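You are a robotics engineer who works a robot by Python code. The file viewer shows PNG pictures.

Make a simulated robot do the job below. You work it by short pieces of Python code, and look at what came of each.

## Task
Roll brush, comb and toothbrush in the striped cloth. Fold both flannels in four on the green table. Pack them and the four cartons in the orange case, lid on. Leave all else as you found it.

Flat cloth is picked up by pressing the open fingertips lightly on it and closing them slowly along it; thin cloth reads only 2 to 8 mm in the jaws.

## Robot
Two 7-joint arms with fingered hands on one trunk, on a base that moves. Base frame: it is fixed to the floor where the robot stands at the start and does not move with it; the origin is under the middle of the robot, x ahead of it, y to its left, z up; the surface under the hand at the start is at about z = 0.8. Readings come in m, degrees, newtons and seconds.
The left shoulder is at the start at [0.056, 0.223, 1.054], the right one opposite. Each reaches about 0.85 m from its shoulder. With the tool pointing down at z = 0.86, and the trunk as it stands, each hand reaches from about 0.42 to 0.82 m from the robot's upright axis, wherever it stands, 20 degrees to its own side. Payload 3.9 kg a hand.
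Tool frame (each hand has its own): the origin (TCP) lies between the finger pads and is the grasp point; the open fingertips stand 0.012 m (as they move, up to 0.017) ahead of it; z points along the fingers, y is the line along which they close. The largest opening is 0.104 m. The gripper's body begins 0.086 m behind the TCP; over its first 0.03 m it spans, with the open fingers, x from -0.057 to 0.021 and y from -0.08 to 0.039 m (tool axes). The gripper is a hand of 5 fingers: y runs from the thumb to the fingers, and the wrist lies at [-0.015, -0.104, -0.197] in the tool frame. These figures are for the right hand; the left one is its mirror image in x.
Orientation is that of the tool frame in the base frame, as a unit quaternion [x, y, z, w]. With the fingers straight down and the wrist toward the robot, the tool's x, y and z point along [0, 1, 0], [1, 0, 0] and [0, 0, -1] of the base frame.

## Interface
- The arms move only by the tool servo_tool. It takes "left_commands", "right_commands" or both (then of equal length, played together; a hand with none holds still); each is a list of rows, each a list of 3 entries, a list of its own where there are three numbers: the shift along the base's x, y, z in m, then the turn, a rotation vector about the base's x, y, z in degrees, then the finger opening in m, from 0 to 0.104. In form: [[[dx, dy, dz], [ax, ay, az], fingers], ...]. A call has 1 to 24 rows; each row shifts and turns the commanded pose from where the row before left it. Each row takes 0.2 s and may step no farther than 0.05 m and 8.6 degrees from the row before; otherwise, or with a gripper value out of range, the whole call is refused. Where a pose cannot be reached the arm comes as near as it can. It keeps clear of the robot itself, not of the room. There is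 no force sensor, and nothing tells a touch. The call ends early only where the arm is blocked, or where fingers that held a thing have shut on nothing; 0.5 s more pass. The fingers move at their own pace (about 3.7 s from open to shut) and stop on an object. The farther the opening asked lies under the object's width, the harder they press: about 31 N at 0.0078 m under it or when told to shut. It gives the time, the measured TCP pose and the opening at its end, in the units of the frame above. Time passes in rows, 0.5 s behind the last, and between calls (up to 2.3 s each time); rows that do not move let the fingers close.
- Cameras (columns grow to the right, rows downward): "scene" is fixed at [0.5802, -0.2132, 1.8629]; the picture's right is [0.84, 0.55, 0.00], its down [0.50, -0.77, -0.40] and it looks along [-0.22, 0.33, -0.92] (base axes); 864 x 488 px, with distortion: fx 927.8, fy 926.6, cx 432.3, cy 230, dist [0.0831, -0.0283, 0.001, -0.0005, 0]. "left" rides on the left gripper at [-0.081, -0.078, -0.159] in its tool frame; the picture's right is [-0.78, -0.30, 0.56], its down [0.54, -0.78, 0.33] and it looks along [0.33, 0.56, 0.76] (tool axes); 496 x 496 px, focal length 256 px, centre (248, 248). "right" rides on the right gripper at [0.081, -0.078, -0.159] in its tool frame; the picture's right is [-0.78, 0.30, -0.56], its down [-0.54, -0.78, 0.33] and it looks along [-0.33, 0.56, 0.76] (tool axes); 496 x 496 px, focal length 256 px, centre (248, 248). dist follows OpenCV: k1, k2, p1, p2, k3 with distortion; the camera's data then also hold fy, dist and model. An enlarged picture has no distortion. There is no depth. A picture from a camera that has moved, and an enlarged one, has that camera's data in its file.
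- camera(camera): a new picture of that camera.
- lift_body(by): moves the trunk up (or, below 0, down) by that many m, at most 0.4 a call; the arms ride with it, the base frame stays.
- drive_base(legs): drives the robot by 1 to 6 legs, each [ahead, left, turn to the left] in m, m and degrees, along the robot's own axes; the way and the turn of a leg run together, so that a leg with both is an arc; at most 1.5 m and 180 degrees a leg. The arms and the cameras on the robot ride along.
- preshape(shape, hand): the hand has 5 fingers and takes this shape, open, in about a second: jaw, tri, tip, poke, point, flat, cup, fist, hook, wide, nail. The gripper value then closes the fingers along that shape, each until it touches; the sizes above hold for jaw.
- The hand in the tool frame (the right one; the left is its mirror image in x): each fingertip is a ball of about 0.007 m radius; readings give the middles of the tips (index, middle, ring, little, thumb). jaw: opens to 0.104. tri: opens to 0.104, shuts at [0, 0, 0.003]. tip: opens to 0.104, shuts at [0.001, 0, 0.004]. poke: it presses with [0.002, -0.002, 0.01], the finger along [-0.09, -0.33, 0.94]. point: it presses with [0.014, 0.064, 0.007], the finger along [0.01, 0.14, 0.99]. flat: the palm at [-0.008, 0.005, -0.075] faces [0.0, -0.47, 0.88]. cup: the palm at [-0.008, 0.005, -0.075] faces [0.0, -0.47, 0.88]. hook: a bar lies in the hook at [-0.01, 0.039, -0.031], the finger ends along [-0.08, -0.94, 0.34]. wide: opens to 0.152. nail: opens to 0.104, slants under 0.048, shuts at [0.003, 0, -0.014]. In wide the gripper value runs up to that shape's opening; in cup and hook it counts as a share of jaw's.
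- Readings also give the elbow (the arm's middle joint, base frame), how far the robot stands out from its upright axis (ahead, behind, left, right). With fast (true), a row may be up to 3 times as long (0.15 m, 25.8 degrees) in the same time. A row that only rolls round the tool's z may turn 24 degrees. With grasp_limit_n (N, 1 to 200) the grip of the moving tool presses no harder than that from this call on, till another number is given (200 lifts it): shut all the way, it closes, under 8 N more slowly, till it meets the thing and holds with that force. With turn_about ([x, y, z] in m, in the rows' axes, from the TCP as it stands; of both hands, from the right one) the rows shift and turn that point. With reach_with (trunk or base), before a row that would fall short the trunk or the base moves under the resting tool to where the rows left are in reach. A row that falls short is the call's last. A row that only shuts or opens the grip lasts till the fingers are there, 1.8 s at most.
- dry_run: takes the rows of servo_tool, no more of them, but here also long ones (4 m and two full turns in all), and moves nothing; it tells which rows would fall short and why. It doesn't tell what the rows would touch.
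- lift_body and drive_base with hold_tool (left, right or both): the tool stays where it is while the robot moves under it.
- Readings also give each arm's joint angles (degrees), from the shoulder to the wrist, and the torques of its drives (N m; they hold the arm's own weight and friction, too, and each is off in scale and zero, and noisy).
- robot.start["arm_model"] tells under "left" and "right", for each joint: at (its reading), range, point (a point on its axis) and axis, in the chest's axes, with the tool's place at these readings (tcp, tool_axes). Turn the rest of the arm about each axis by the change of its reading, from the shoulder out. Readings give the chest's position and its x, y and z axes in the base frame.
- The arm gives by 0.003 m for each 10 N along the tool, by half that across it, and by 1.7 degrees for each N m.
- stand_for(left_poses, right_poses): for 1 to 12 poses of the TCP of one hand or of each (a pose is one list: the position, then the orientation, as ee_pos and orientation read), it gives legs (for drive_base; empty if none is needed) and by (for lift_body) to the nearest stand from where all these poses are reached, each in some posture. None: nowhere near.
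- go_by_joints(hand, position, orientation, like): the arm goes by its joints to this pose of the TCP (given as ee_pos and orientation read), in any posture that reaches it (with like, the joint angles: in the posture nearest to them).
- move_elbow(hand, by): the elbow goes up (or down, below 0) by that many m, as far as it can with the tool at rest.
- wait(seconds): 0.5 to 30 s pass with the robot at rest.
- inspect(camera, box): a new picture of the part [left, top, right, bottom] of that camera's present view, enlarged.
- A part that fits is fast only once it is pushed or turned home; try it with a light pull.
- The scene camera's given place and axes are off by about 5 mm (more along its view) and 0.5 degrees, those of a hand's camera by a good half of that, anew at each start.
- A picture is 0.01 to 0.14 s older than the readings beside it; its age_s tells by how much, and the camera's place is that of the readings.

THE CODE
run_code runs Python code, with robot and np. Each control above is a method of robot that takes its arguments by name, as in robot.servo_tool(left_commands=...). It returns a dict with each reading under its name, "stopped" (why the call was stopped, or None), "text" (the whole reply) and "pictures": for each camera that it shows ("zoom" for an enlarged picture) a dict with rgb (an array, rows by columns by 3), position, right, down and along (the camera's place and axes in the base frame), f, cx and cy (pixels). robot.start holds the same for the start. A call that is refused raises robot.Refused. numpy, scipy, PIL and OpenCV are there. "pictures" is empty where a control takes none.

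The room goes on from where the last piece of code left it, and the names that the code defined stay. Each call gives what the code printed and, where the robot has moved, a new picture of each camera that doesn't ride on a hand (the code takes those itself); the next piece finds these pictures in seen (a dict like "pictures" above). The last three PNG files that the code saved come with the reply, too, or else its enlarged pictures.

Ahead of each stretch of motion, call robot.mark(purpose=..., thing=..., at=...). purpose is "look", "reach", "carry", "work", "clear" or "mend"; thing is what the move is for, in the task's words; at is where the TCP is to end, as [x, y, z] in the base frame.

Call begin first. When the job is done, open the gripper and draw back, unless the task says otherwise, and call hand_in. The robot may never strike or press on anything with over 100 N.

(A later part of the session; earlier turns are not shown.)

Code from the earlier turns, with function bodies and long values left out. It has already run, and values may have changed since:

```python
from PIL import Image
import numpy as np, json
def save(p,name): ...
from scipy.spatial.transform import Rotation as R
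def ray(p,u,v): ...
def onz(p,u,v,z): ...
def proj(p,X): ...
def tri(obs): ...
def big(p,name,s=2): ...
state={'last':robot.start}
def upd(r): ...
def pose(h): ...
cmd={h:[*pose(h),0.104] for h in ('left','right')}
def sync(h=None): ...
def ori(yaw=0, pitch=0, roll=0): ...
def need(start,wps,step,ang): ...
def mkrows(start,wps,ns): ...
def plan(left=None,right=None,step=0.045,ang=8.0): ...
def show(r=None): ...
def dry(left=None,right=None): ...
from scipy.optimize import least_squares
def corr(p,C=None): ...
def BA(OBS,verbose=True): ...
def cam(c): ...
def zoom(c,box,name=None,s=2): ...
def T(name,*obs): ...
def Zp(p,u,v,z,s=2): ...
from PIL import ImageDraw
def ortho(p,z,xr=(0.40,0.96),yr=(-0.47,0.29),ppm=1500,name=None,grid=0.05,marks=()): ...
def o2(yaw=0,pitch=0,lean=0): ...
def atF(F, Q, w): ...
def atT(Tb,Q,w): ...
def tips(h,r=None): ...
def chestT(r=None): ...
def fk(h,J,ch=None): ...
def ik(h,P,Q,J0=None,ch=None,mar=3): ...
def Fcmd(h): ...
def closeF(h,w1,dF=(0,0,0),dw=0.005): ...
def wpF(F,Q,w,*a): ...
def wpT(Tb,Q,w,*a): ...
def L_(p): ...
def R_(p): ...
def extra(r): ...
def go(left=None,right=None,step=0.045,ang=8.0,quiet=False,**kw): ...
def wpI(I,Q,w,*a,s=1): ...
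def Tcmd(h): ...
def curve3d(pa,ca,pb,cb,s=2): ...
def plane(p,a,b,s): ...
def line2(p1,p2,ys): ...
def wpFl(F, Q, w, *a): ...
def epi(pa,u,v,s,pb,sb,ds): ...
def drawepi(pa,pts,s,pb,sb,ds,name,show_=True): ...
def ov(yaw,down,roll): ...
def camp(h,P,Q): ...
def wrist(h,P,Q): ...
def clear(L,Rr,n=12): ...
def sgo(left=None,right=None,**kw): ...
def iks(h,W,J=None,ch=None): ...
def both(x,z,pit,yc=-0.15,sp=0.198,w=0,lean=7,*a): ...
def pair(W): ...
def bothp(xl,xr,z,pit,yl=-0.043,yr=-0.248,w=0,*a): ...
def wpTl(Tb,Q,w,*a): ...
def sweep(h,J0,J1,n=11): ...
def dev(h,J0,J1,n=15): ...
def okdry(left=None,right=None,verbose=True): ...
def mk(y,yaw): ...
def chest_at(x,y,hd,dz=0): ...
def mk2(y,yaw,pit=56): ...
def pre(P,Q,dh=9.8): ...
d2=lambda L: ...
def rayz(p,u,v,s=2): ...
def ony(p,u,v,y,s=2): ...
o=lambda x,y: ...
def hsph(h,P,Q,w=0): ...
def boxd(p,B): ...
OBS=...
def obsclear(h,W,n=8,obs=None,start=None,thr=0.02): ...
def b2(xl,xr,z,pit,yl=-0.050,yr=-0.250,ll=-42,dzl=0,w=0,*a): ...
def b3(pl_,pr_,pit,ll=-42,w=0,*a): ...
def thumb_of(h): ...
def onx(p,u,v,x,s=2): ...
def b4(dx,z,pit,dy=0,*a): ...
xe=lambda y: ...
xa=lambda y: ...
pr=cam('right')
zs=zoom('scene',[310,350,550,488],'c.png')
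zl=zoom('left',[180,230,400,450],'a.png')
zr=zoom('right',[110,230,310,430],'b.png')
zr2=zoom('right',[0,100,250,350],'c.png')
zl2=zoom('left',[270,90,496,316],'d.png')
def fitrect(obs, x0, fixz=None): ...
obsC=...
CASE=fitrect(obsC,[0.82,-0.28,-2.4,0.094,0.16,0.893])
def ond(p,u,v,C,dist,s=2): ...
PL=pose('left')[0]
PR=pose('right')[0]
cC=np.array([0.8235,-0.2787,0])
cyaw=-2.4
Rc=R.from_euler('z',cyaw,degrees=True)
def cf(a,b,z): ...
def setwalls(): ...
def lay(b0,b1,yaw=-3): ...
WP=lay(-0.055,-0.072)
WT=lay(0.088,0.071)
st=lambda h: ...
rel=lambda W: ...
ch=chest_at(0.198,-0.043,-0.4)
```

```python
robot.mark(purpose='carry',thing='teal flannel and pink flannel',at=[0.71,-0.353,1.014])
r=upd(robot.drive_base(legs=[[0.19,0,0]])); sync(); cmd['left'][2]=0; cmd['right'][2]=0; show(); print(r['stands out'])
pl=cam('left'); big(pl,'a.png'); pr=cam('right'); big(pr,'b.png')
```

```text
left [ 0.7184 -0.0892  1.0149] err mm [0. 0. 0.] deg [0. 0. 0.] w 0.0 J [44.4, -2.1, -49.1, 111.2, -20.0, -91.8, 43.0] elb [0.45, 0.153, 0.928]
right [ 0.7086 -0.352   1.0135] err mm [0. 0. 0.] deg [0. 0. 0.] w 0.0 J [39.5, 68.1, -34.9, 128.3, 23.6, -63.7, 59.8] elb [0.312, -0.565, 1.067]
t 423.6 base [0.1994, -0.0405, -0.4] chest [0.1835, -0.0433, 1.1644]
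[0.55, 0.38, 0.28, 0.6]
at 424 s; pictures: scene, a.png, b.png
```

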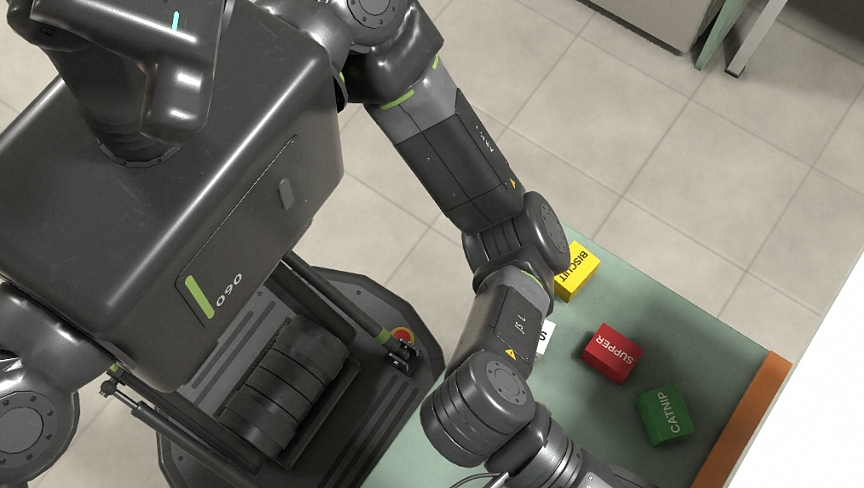

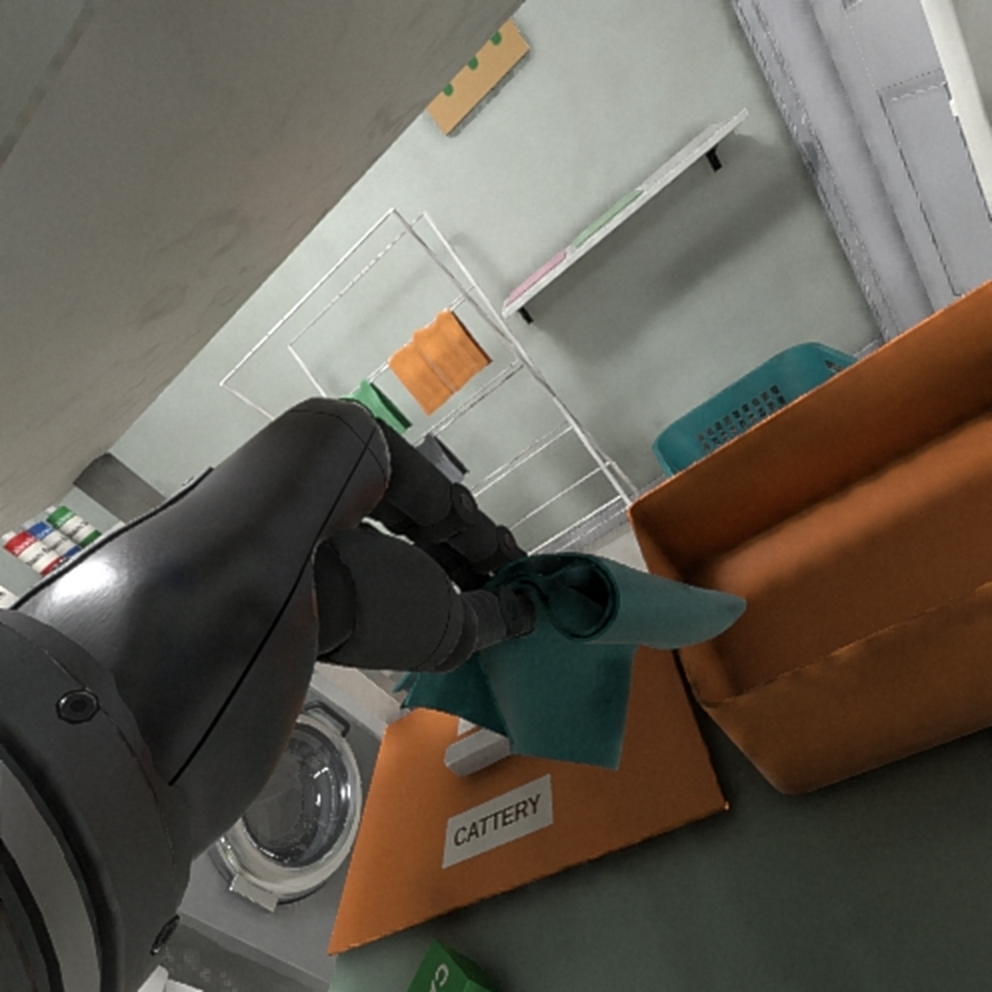

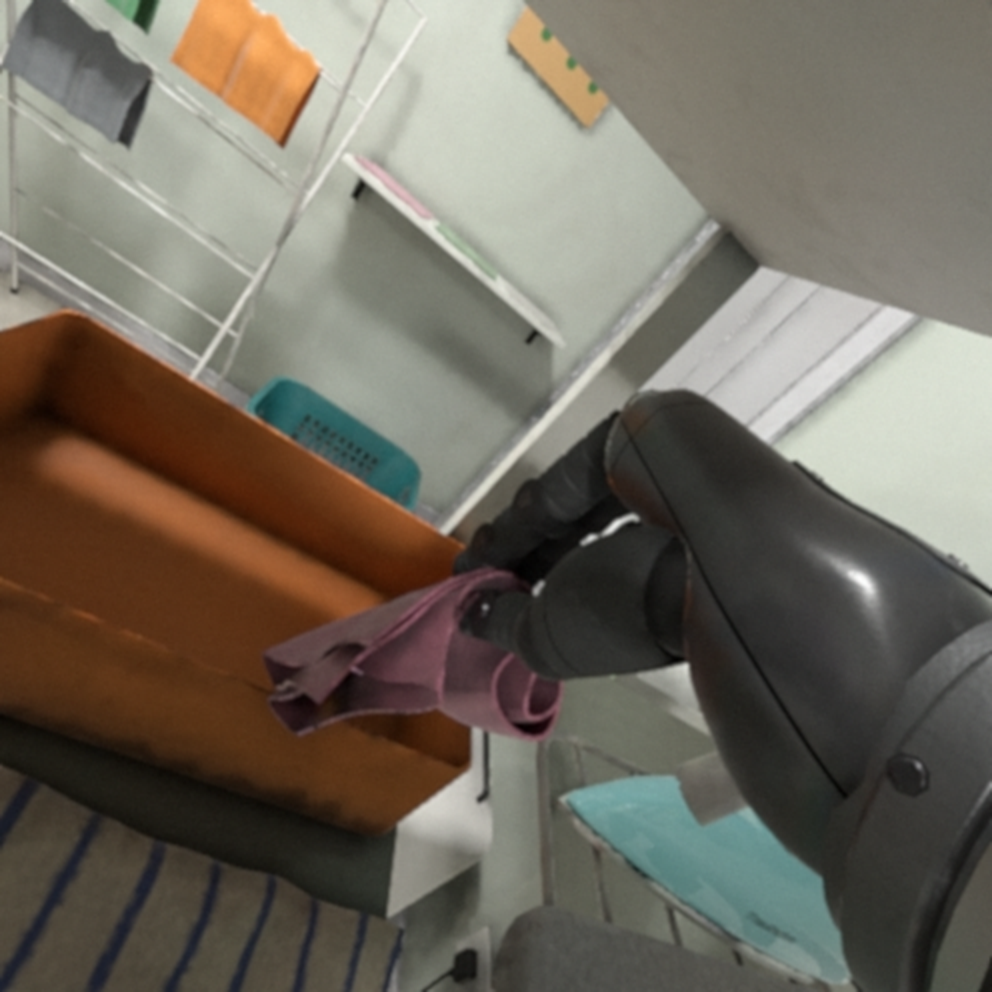

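```python
zr2=zoom('right',[0,140,280,420],'a.png')
zl2=zoom('left',[230,130,496,410],'b.png')
def drawcase(p,name,s=2,C=None):
    cx,cy,yaw,a,b,z=C if C is not None else CASE; Rq=R.from_euler('z',yaw,degrees=True)
    I=Image.fromarray(p['rgb']).resize((int(p['rgb'].shape[1]*s),int(p['rgb'].shape[0]*s)),Image.LANCZOS); d=ImageDraw.Draw(I)
    for zz,col in ((z,(0,255,0)),(0.7995,(0,255,255))):
        cs=[np.array([cx,cy,0])+Rq.apply([i*a,j*b,zz]) for i,j in ((-1,-1),(-1,1),(1,1),(1,-1),(-1,-1))]
        for k in range(4):
            X=np.linspace(cs[k],cs[k+1],40); q=corr(p); X=X[(X-q['position'])@q['along']>0.03]
            for u,v in proj(q,X)*s: d.ellipse([u-1,v-1,u+1,v+1],fill=col)
    I.save(name)
drawcase(zr2,'a.png'); drawcase(zl2,'b.png')
```

```text
at 424 s; pictures: a.png, b.png
```

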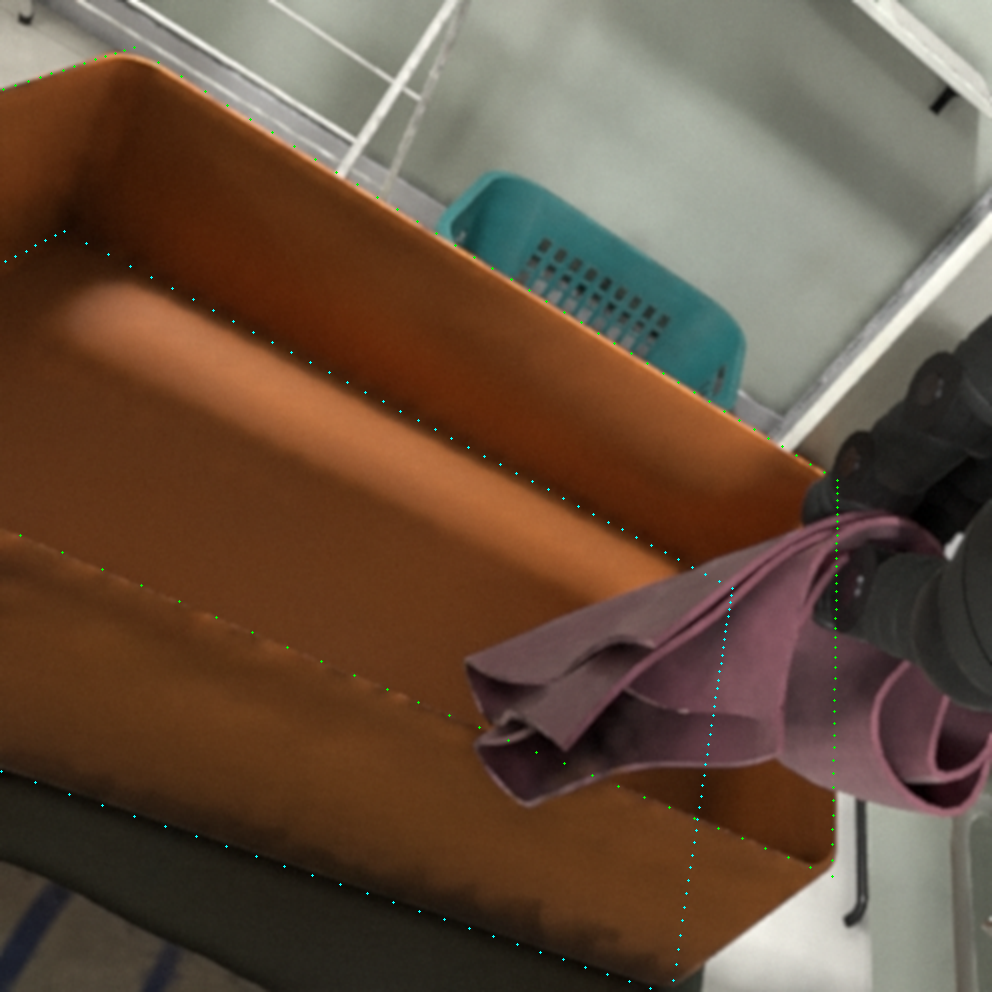

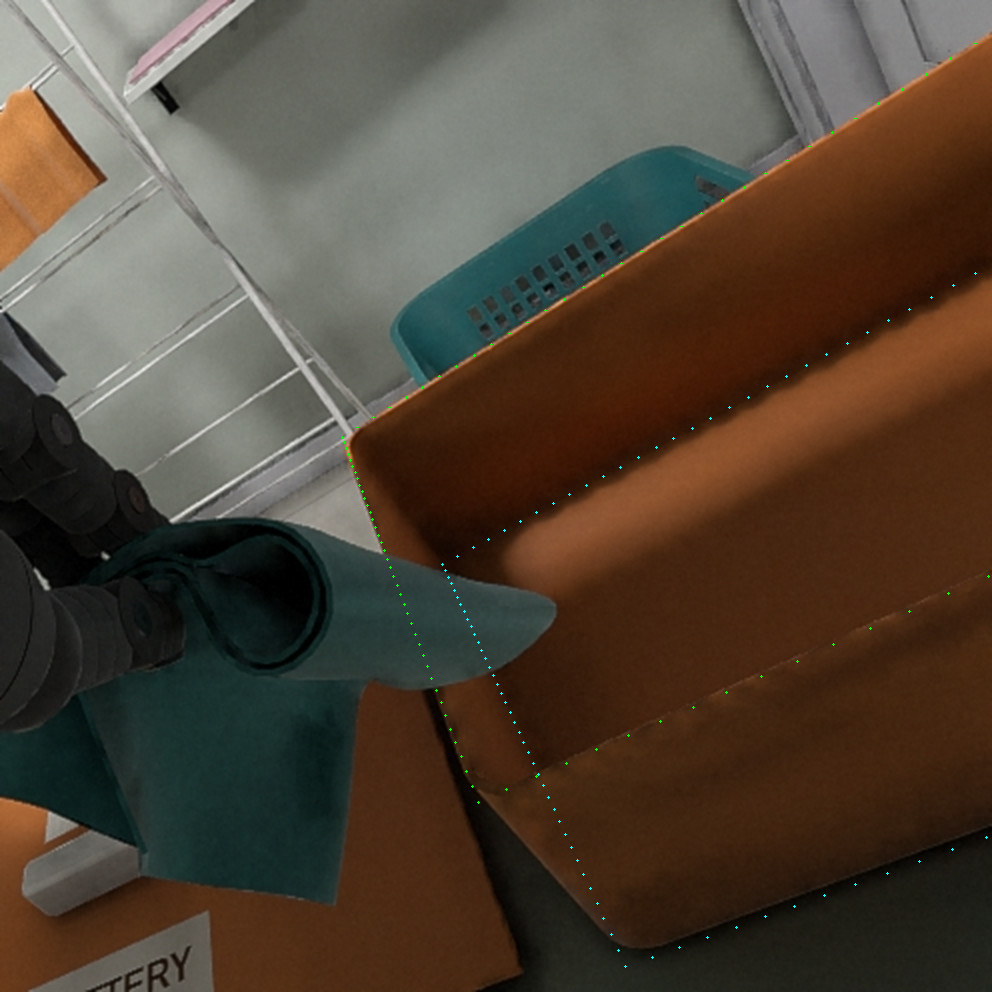

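```python
def lay(b0,b1,yaw=-3):
    B=lambda f:b0+(b1-b0)*f
    return [(cf(-0.03,b0,1.012),o2(yaw,33,0),0),(cf(0.03,b0,0.975),o2(yaw,37,0),0),(cf(0.058,b0,0.927),o2(yaw,38,0),0,0.025),(cf(0.054,b0,0.908),o2(yaw,37,0),0,0.02),(cf(0.034,B(0.3),0.884),o2(yaw,32,0),0,0.02),(cf(0.008,B(0.65),0.857),o2(yaw,22,0),0,0.02),(cf(-0.011,B(0.9),0.838),o2(yaw,11,0),0,0.015),(cf(-0.019,b1,0.828),o2(yaw,5,0),0,0.012)]
WP=lay(-0.058,-0.074)
clear(None,WP)
robot.mark(purpose='carry',thing='pink flannel',at=[float(v) for v in WP[-1][0]])
sgo(None,WP[:3],grasp_limit_n=15)
zr=zoom('right',[60,200,340,480],'a.png')
pl=cam('left'); big(pl,'b.png')
```

```text
least gap (np.float64(0.05), 'cam', 'cam', 0.18) largest TCP distance 0.333
left [ 0.7176 -0.0895  1.0152] err mm [-0.8 -0.3  0.3] deg [-0.  -0.2  0. ] w 0.0 J [44.4, -2.2, -49.2, 111.3, -20.1, -92.0, 43.0] elb [0.45, 0.153, 0.928]
right [ 0.8776 -0.3402  0.9282] err mm [-1.4 -1.1  1.2] deg [-0.1 -0.1  0.1] w 0.0 J [44.4, 41.3, -41.0, 88.5, 2.6, -39.5, 53.9] elb [0.4, -0.472, 0.983]
t 426.9 base [0.1994, -0.0405, -0.4] chest [0.1833, -0.043, 1.1641]
at 427 s; pictures: scene, a.png, b.png
```

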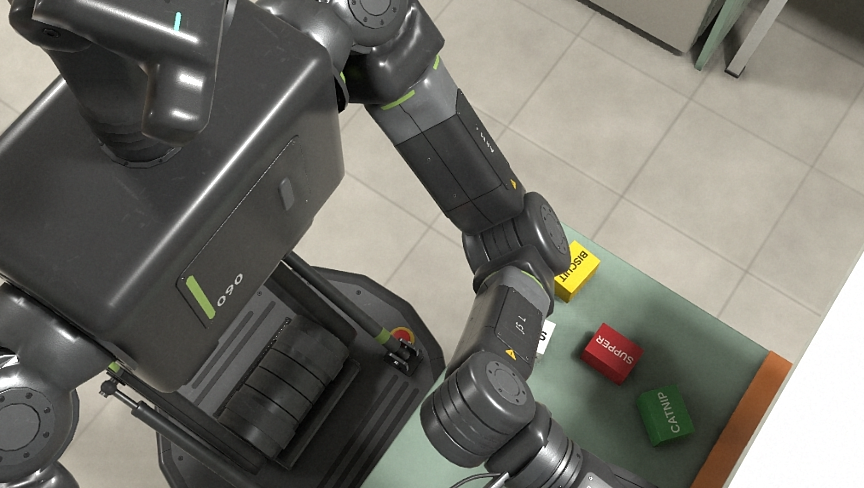

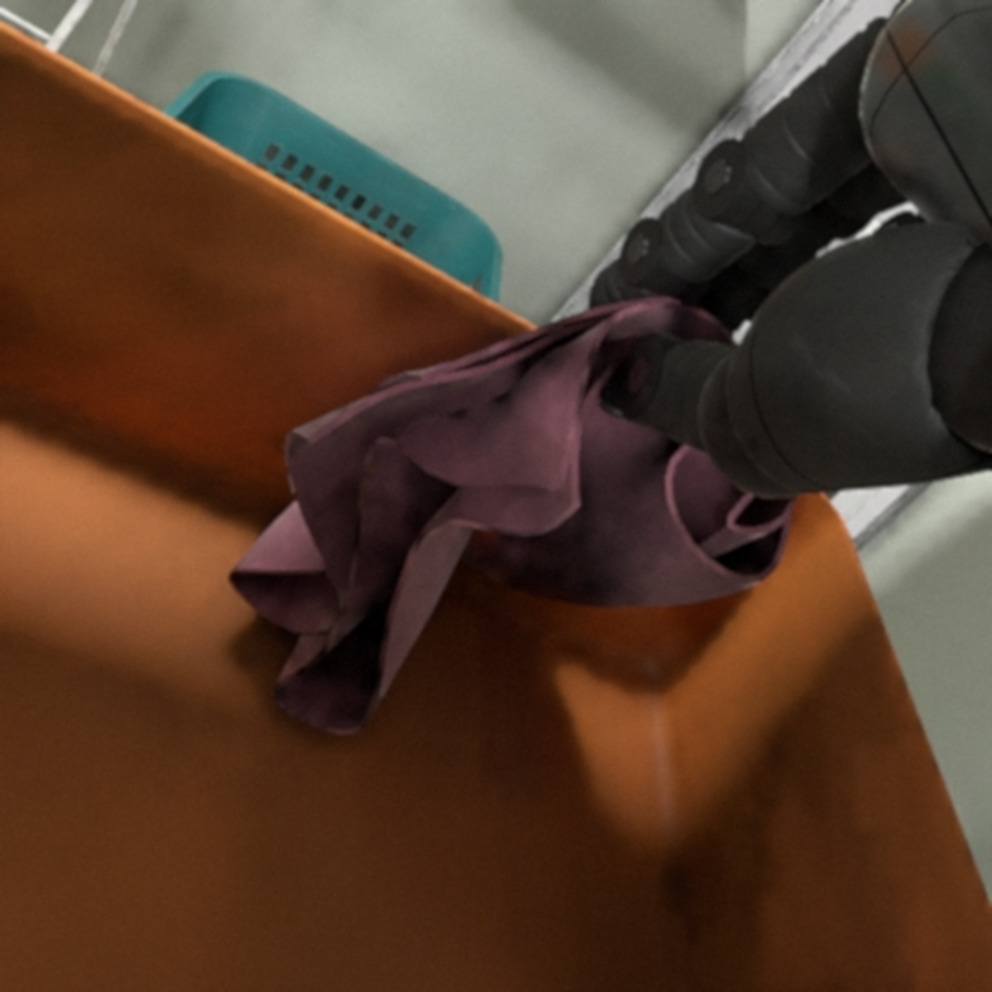

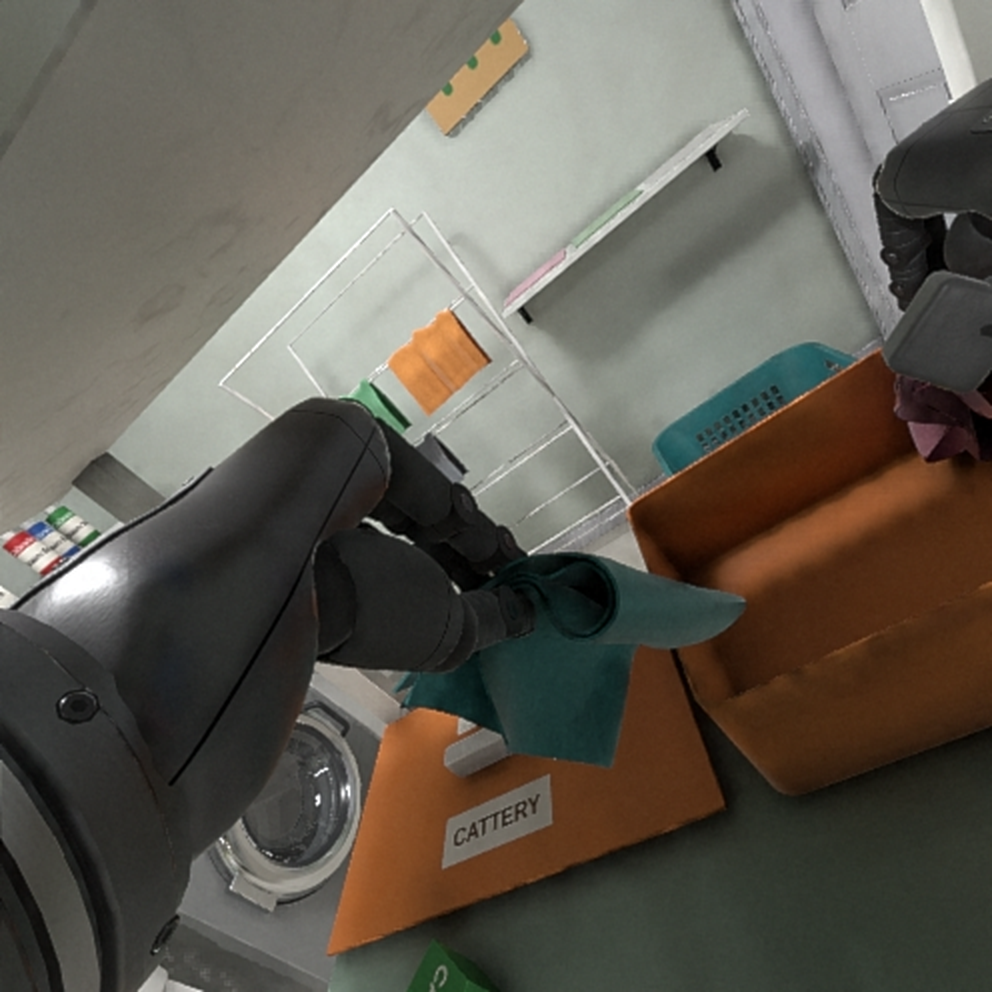

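```python
zl=zoom('left',[416,165,496,245],'a.png')
PR=pose('right')[0]
for nm,u,v,d in [('far left top',232,578,0.118),('far left low',330,732,0.118),('near left top',290,435,0.062),('near left low',578,500,0.055),('loop',760,575,0.06),('right bottom',480,570,0.105),('right bottom',600,605,0.09)]: print(nm,ond(zr,u,v,PR,d))
```

```text
far left top [array([-0.096,  0.069,  0.008]), array([ 0.006,  0.036, -0.112])]
far left low [array([-0.104,  0.056,  0.004]), array([-0.019,  0.004, -0.116])]
near left top [array([-0.024,  0.054, -0.041])]
near left low [array([-0.051,  0.019, -0.006]), array([ 0.005, -0.019, -0.051])]
loop [array([-0.059, -0.01 ,  0.002]), array([-0.021, -0.049, -0.028])]
right bottom [array([-0.092,  0.049,  0.015]), array([ 0.023, -0.023, -0.1  ])]
right bottom [array([-0.085,  0.029,  0.009]), array([ 0.005, -0.045, -0.078])]
at 427 s; pictures: a.png
```

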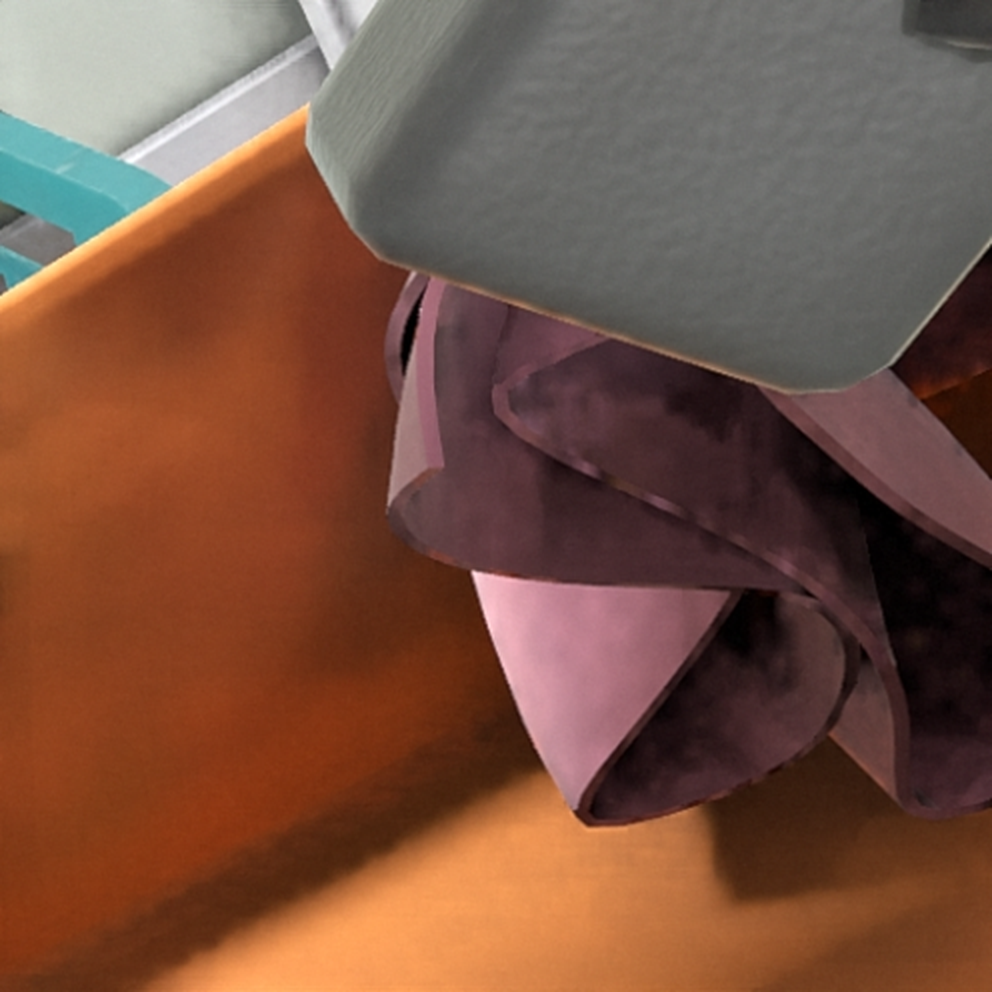

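```python
yaw=-3
W=[(cf(0.060,-0.034,0.925),o2(yaw,33,0),0,0.015),(cf(0.054,-0.036,0.906),o2(yaw,32,0),0,0.015),(cf(0.034,-0.048,0.884),o2(yaw,29,0),0,0.016),(cf(0.008,-0.062,0.857),o2(yaw,21,0),0,0.016),(cf(-0.011,-0.072,0.838),o2(yaw,11,0),0,0.015),(cf(-0.019,-0.076,0.829),o2(yaw,5,0),0,0.012)]
obsclear('right',W,thr=0.02); clear(None,W)
sgo(None,W,grasp_limit_n=15)
zr=zoom('right',[60,150,360,450],'a.png')
zl=zoom('left',[356,130,496,330],'b.png')
```

```text
right {'table': (0.0188, 't_t', np.float64(6.0)), 'nearwall': (0.0069, 'thenar', np.float64(6.0))}
least gap (np.float64(0.102), 'tip', 'cam', 1.0) largest TCP distance 0.334
left [ 0.7178 -0.0893  1.0152] err mm [-0.6 -0.1  0.3] deg [-0.  -0.2  0. ] w 0.0 J [44.4, -2.2, -49.2, 111.3, -20.1, -91.9, 43.0] elb [0.45, 0.153, 0.928]
right [ 0.8005 -0.3545  0.8302] err mm [-0.8 -0.7  1.2] deg [ 0.1 -0.   0.2] w 0.0 J [49.5, 45.8, -49.4, 85.9, 37.2, -58.4, 37.1] elb [0.402, -0.49, 1.009]
t 430.4 base [0.1994, -0.0405, -0.4] chest [0.1834, -0.043, 1.1643]
at 431 s; pictures: scene, a.png, b.png
```

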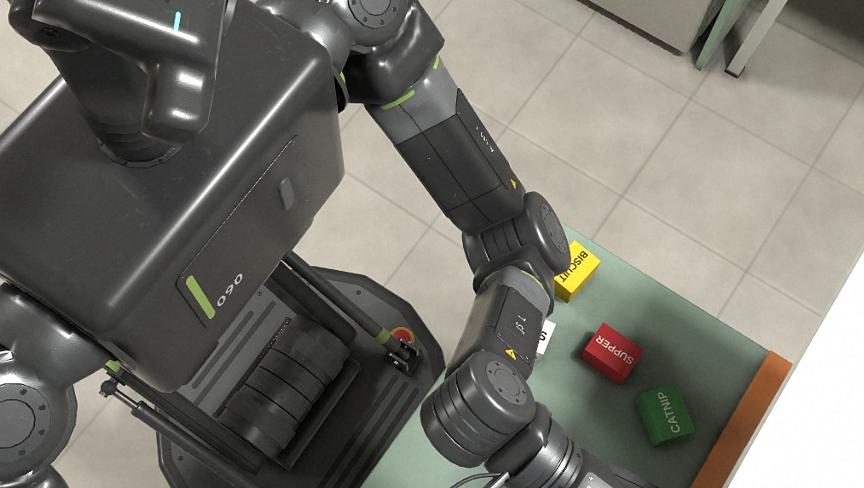

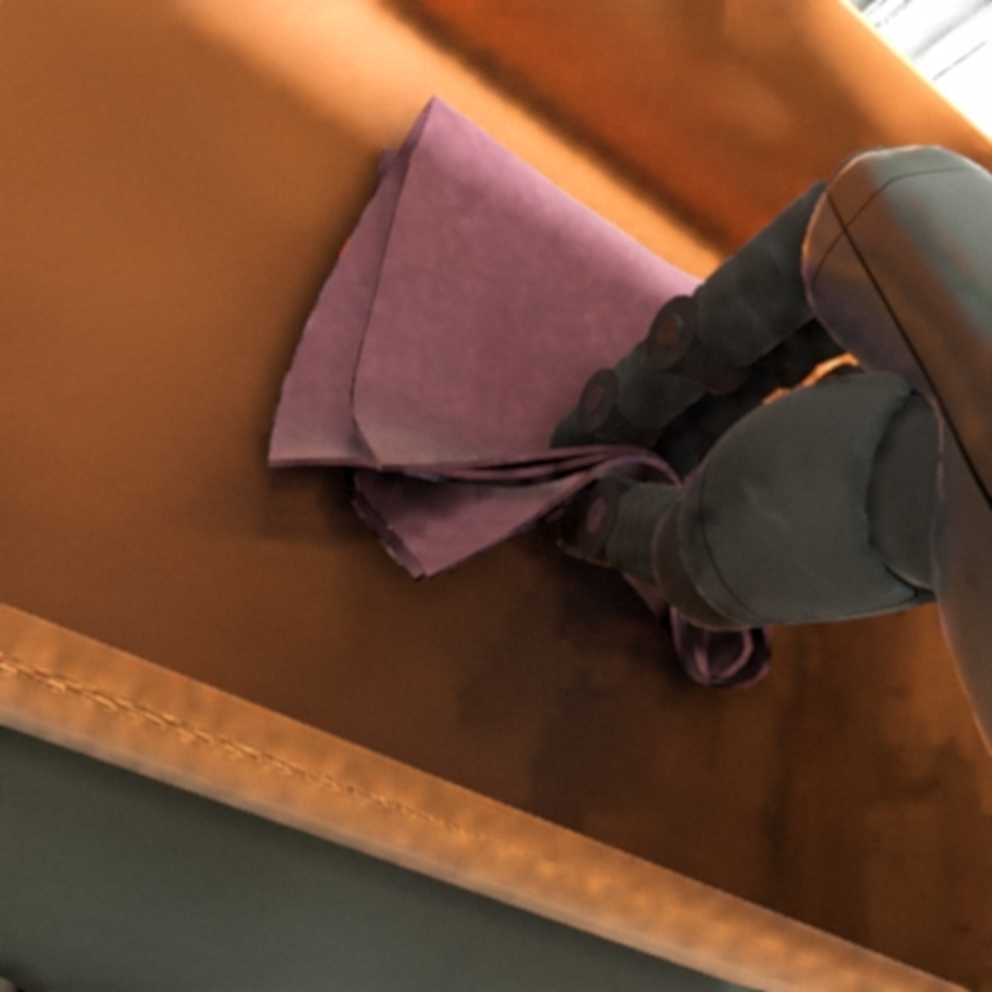

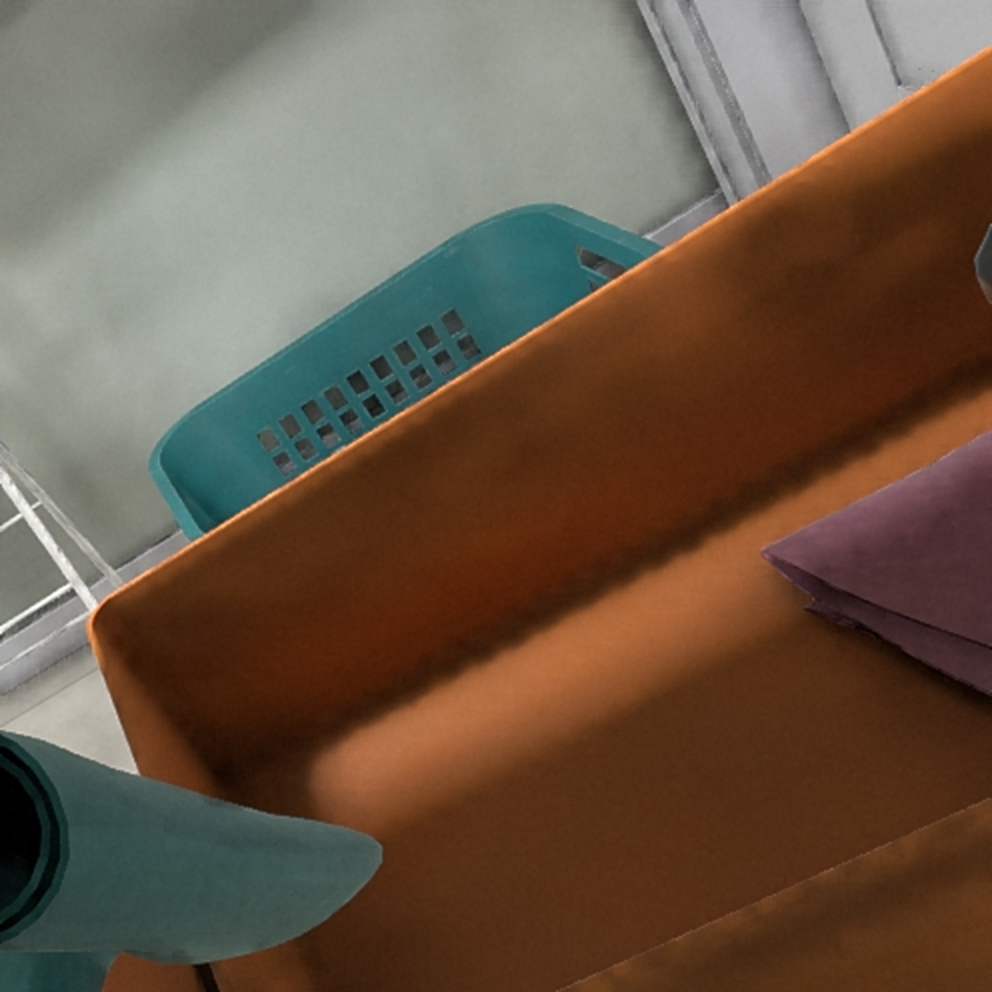

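```python
P0,Q0=cmd['right'][:2]
W=[(P0+[0.001,0,0.001],Q0,0.05,0.045,9),(P0+[0.001,0,0.04],Q0,0.054,0.015),(P0+[-0.005,-0.003,0.10],o2(-3,10,0),0.06,0.03)]
obsclear('right',W,thr=0.02)
robot.mark(purpose='clear',thing='pink flannel',at=[float(v) for v in W[-1][0]])
sgo(None,W,grasp_limit_n=15)
zr=zoom('right',[60,230,320,490],'a.png')
I=ortho(zr,0.81,(0.72,0.93),(-0.46,-0.24),4000,'b.png',0.02)
```

```text
right {'table': (0.0176, 't_t', np.float64(1.0)), 'nearwall': (0.0071, 'thenar', np.float64(0.14))}
left [ 0.7177 -0.0894  1.0152] err mm [-0.7 -0.2  0.3] deg [-0.  -0.2  0. ] w 0.0 J [44.4, -2.2, -49.2, 111.3, -20.1, -91.9, 43.0] elb [0.45, 0.153, 0.928]
right [ 0.7949 -0.3576  0.93  ] err mm [-1.4 -0.8  1. ] deg [-0.1  0.1  0.1] w 0.0591 J [55.1, 51.0, -46.4, 96.4, 39.9, -66.3, 38.9] elb [0.4, -0.511, 1.041]
t 435.6 base [0.1994, -0.0405, -0.4] chest [0.1833, -0.0432, 1.1643]
at 436 s; pictures: scene, a.png, b.png
```

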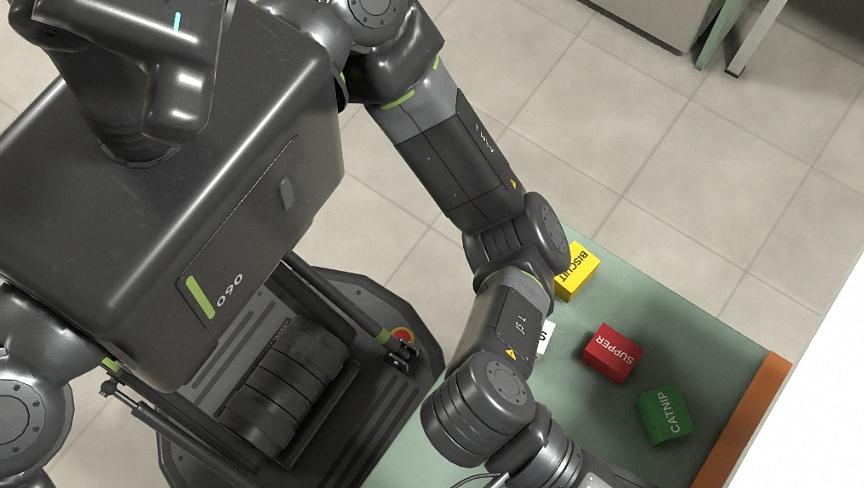

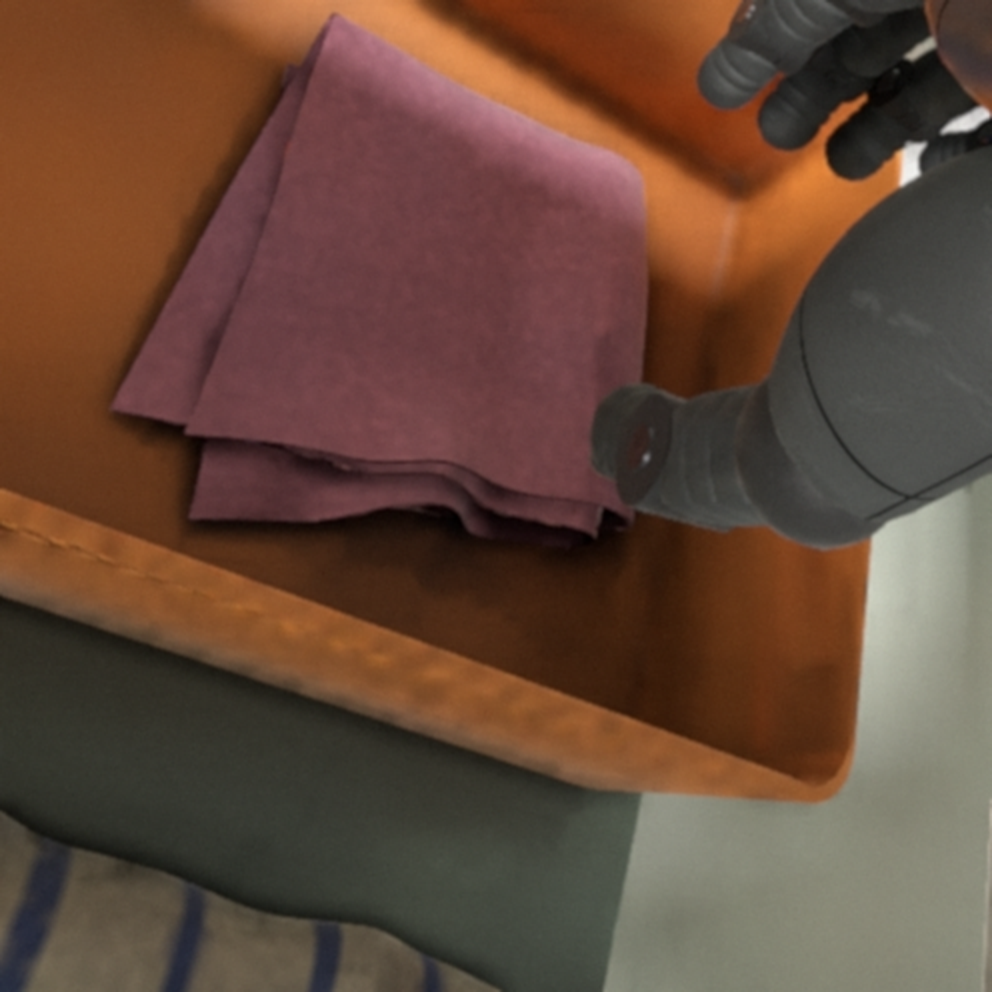

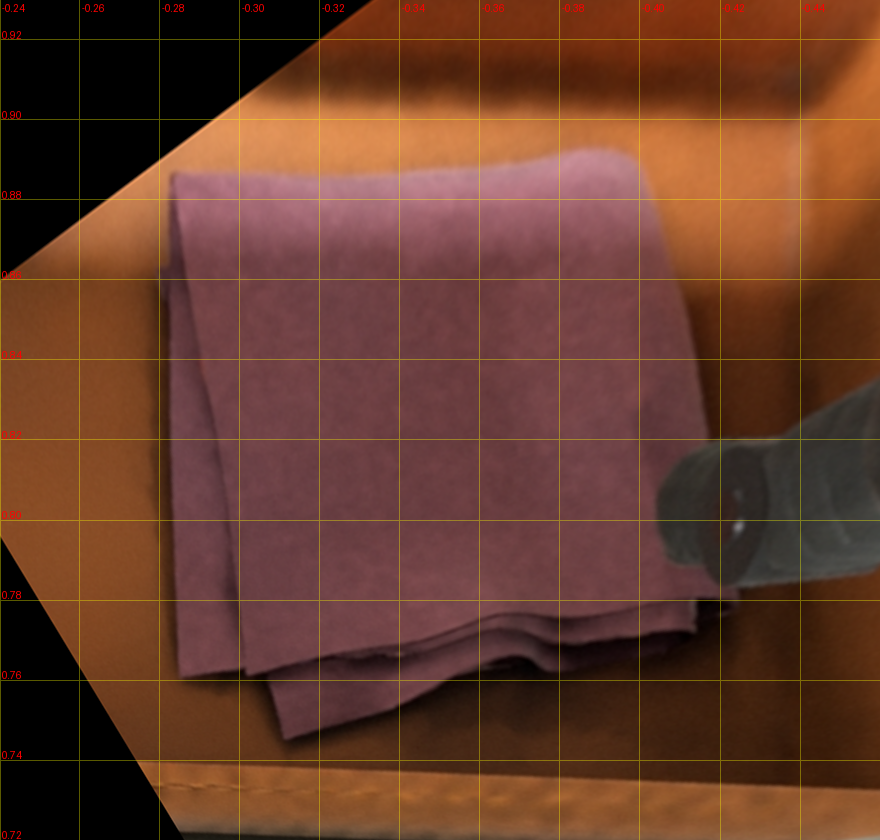

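```python
yaw=-3
WL=[(cmd['left'][0]+[0.012,-0.015,0],o2(yaw,31,0),0),(cf(-0.035,0.112,1.013),o2(yaw,30,0),0),(cf(0.03,0.106,0.975),o2(yaw,31,0),0),(cf(0.060,0.105,0.927),o2(yaw,32,0),0,0.025)]
hov=(np.array([0.652,-0.335,0.865]),o2(-1,1,0),0.078)
WR=[((0.72,-0.36,0.925),o2(-2,6,0),0.07),hov,hov,hov]
WL2=[(cf(0.055,0.103,0.906),o2(yaw,31,0),0,0.015),(cf(0.035,0.093,0.884),o2(yaw,28,0),0,0.016),(cf(0.009,0.082,0.857),o2(yaw,20,0),0,0.016),(cf(-0.010,0.074,0.838),o2(yaw,11,0),0,0.015),(cf(-0.018,0.071,0.829),o2(yaw,5,0),0,0.012)]
clear(WL+WL2,WR+[hov]*5); obsclear('left',WL+WL2); obsclear('right',WR); iks('left',WL+WL2); iks('right',WR[:2]); print(okdry(WL+WL2,WR+[hov]*5))
```

```text
least gap (np.float64(0.035), 'cam', 'palm', 8.0) largest TCP distance 0.291
left {'table': (0.0188, 't_t', np.float64(9.0)), 'nearwall': (0.0079, 'thenar', np.float64(9.0)), 'leftwall': (0.0197, 't_l', np.float64(5.86))}
right {'nearwall': (-0.0061, 't_i', np.float64(1.57))}
left [ 0.73  -0.104  1.015] [ 46.  -4. -49. 106. -19. -91.  43.] 0.0 0.0 elb [0.46 0.14 0.94] wr [ 0.54 -0.08  1.13]
left [ 0.793 -0.165  1.013] [ 54. -13. -48.  83. -19. -81.  47.] 0.0 0.0 elb [0.48 0.09 0.98] wr [ 0.61 -0.14  1.13]
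left [ 0.858 -0.174  0.975] [ 58. -15. -47.  63. -20. -65.  53.] 0.0 0.0 elb [0.49 0.08 1.  ] wr [ 0.67 -0.15  1.09]
left [ 0.888 -0.176  0.927] [ 59. -17. -48.  49. -24. -54.  60.] 0.0 0.0 elb [0.49 0.07 1.  ] wr [ 0.7  -0.15  1.04]
left [ 0.883 -0.178  0.906] [ 58. -18. -49.  48. -24. -53.  61.] 0.0 0.0 elb [0.48 0.06 1.  ] wr [ 0.69 -0.15  1.02]
left [ 0.862 -0.187  0.884] [ 56. -18. -49.  49. -24. -55.  61.] 0.0 0.0 elb [0.47 0.06 0.99] wr [ 0.68 -0.16  1.01]
left [ 0.836 -0.197  0.857] [ 55. -20. -49.  48. -18. -60.  57.] 0.0 0.0 elb [0.47 0.05 0.99] wr [ 0.67 -0.17  1.01]
left [ 0.817 -0.204  0.838] [ 60. -20. -56.  44.  -3. -64.  57.] 0.0 0.0 elb [0.48 0.05 1.01] wr [ 0.68 -0.18  1.01]
left [ 0.808 -0.207  0.829] [ 66. -20. -66.  38.  15. -64.  59.] 0.0 0.0 elb [0.5  0.05 1.04] wr [ 0.69 -0.19  1.02]
right [ 0.72  -0.36   0.925] [ 50.  61. -45. 111.  44. -70.  44.] 0.0 0.0 elb [ 0.36 -0.55  1.05] wr [ 0.6  -0.37  1.11]
right [ 0.652 -0.335  0.865] [ 40.  64. -48. 120.  39. -69.  53.] 0.0 0.0 elb [ 0.32 -0.56  1.05] wr [ 0.54 -0.35  1.06]
True
at 436 s; pictures: scene
```

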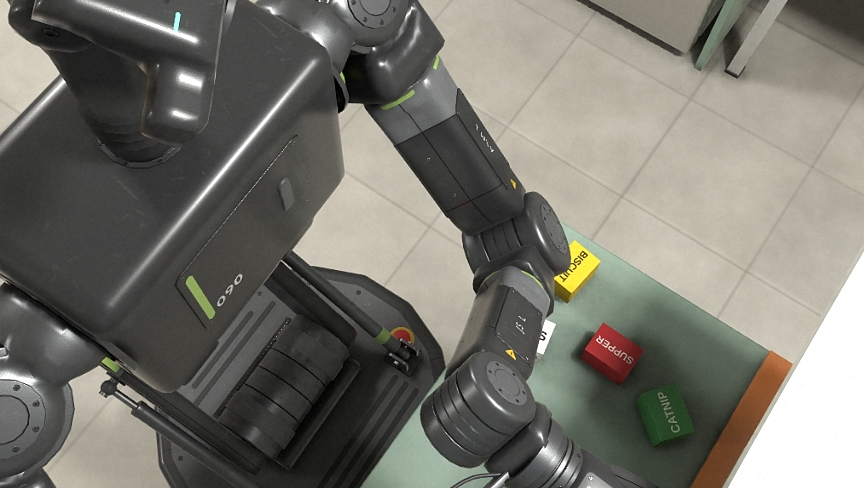

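```python
hov=(np.array([0.648,-0.345,0.87]),o2(-1,1,0),0.078)
WR=[((0.71,-0.358,0.928),o2(-2,6,0),0.07),((0.655,-0.35,0.915),o2(-1,3,0),0.078),hov,hov]
clear(WL+WL2,WR+[hov]*5); obsclear('right',WR)
robot.mark(purpose='carry',thing='teal flannel',at=[float(v) for v in WL2[-1][0]])
sgo(WL,WR,grasp_limit_n=15)
zl=zoom('left',[170,210,450,490],'a.png')
pr=cam('right'); big(pr,'b.png')
```

```text
least gap (np.float64(0.025), 'cam', 'cam', 1.64) largest TCP distance 0.299
right {'nearwall': (0.0156, 't_r', np.float64(2.43))}
left [ 0.8866 -0.1772  0.9275] err mm [-1.2 -0.9  0.5] deg [ 0.1 -0.   0.3] w 0.0 J [76.0, -10.3, -85.4, 49.8, 4.1, -58.1, 82.5] elb [0.528, 0.102, 1.072]
right [ 0.6473 -0.3456  0.8709] err mm [-0.7 -0.6  0.9] deg [ 0.1  0.1 -0.1] w 0.079 J [39.4, 67.0, -46.5, 121.4, 41.4, -68.1, 52.0] elb [0.314, -0.561, 1.058]
t 438.5 base [0.1994, -0.0405, -0.4] chest [0.1834, -0.0438, 1.1641]
at 439 s; pictures: scene, a.png, b.png
```

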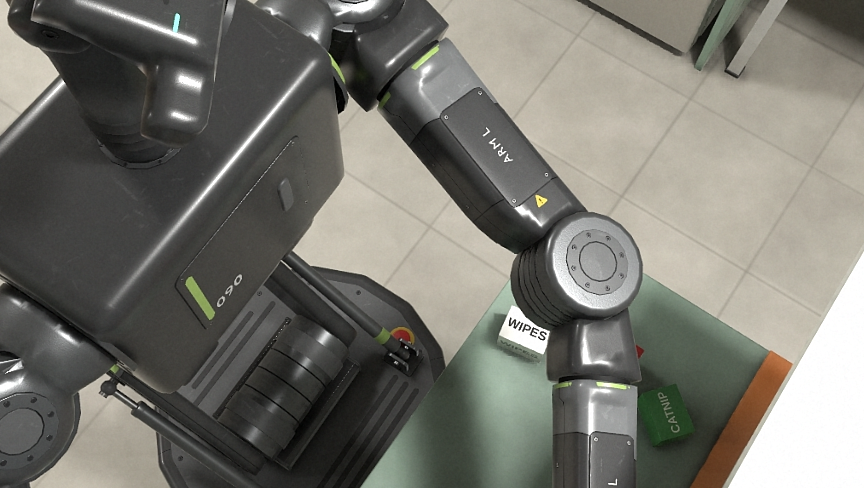

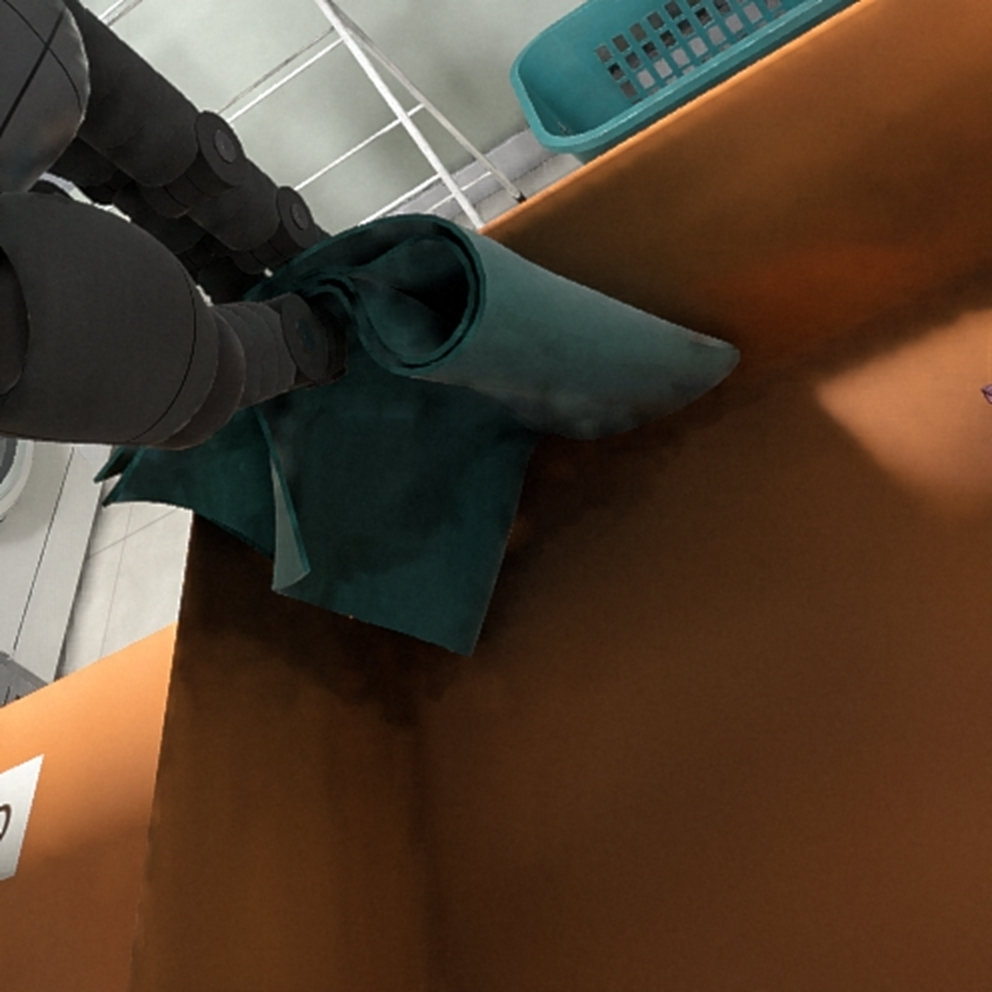

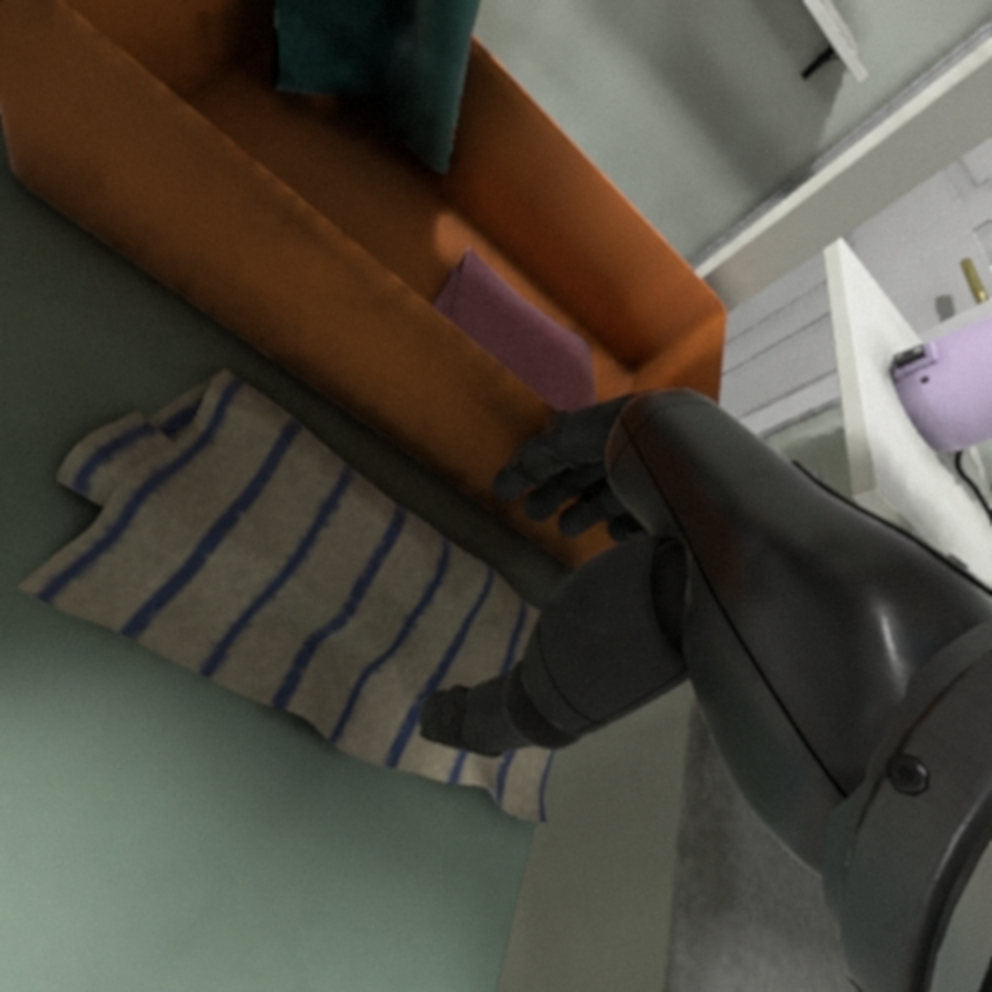

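```python
clear(WL2,None)
sgo(WL2,None,grasp_limit_n=15)
zl=zoom('left',[140,150,440,450],'a.png')
pr=cam('right'); big(pr,'b.png')
```

```text
least gap (np.float64(0.045), 'cam', 'palm', 4.18) largest TCP distance 0.298
left [ 0.8077 -0.2078  0.8298] err mm [-0.8 -0.8  0.8] deg [-0.1 -0.3  0.1] w 0.0 J [72.5, -18.0, -83.0, 39.3, 29.1, -61.8, 67.0] elb [0.51, 0.06, 1.06]
right [ 0.6473 -0.3456  0.8709] err mm [-0.7 -0.6  0.9] deg [ 0.1  0.1 -0.1] w 0.079 J [39.3, 66.9, -46.6, 121.3, 41.3, -68.1, 52.0] elb [0.314, -0.561, 1.058]
t 441.1 base [0.1994, -0.0405, -0.4] chest [0.1831, -0.0442, 1.1648]
at 441 s; pictures: scene, a.png, b.png
```

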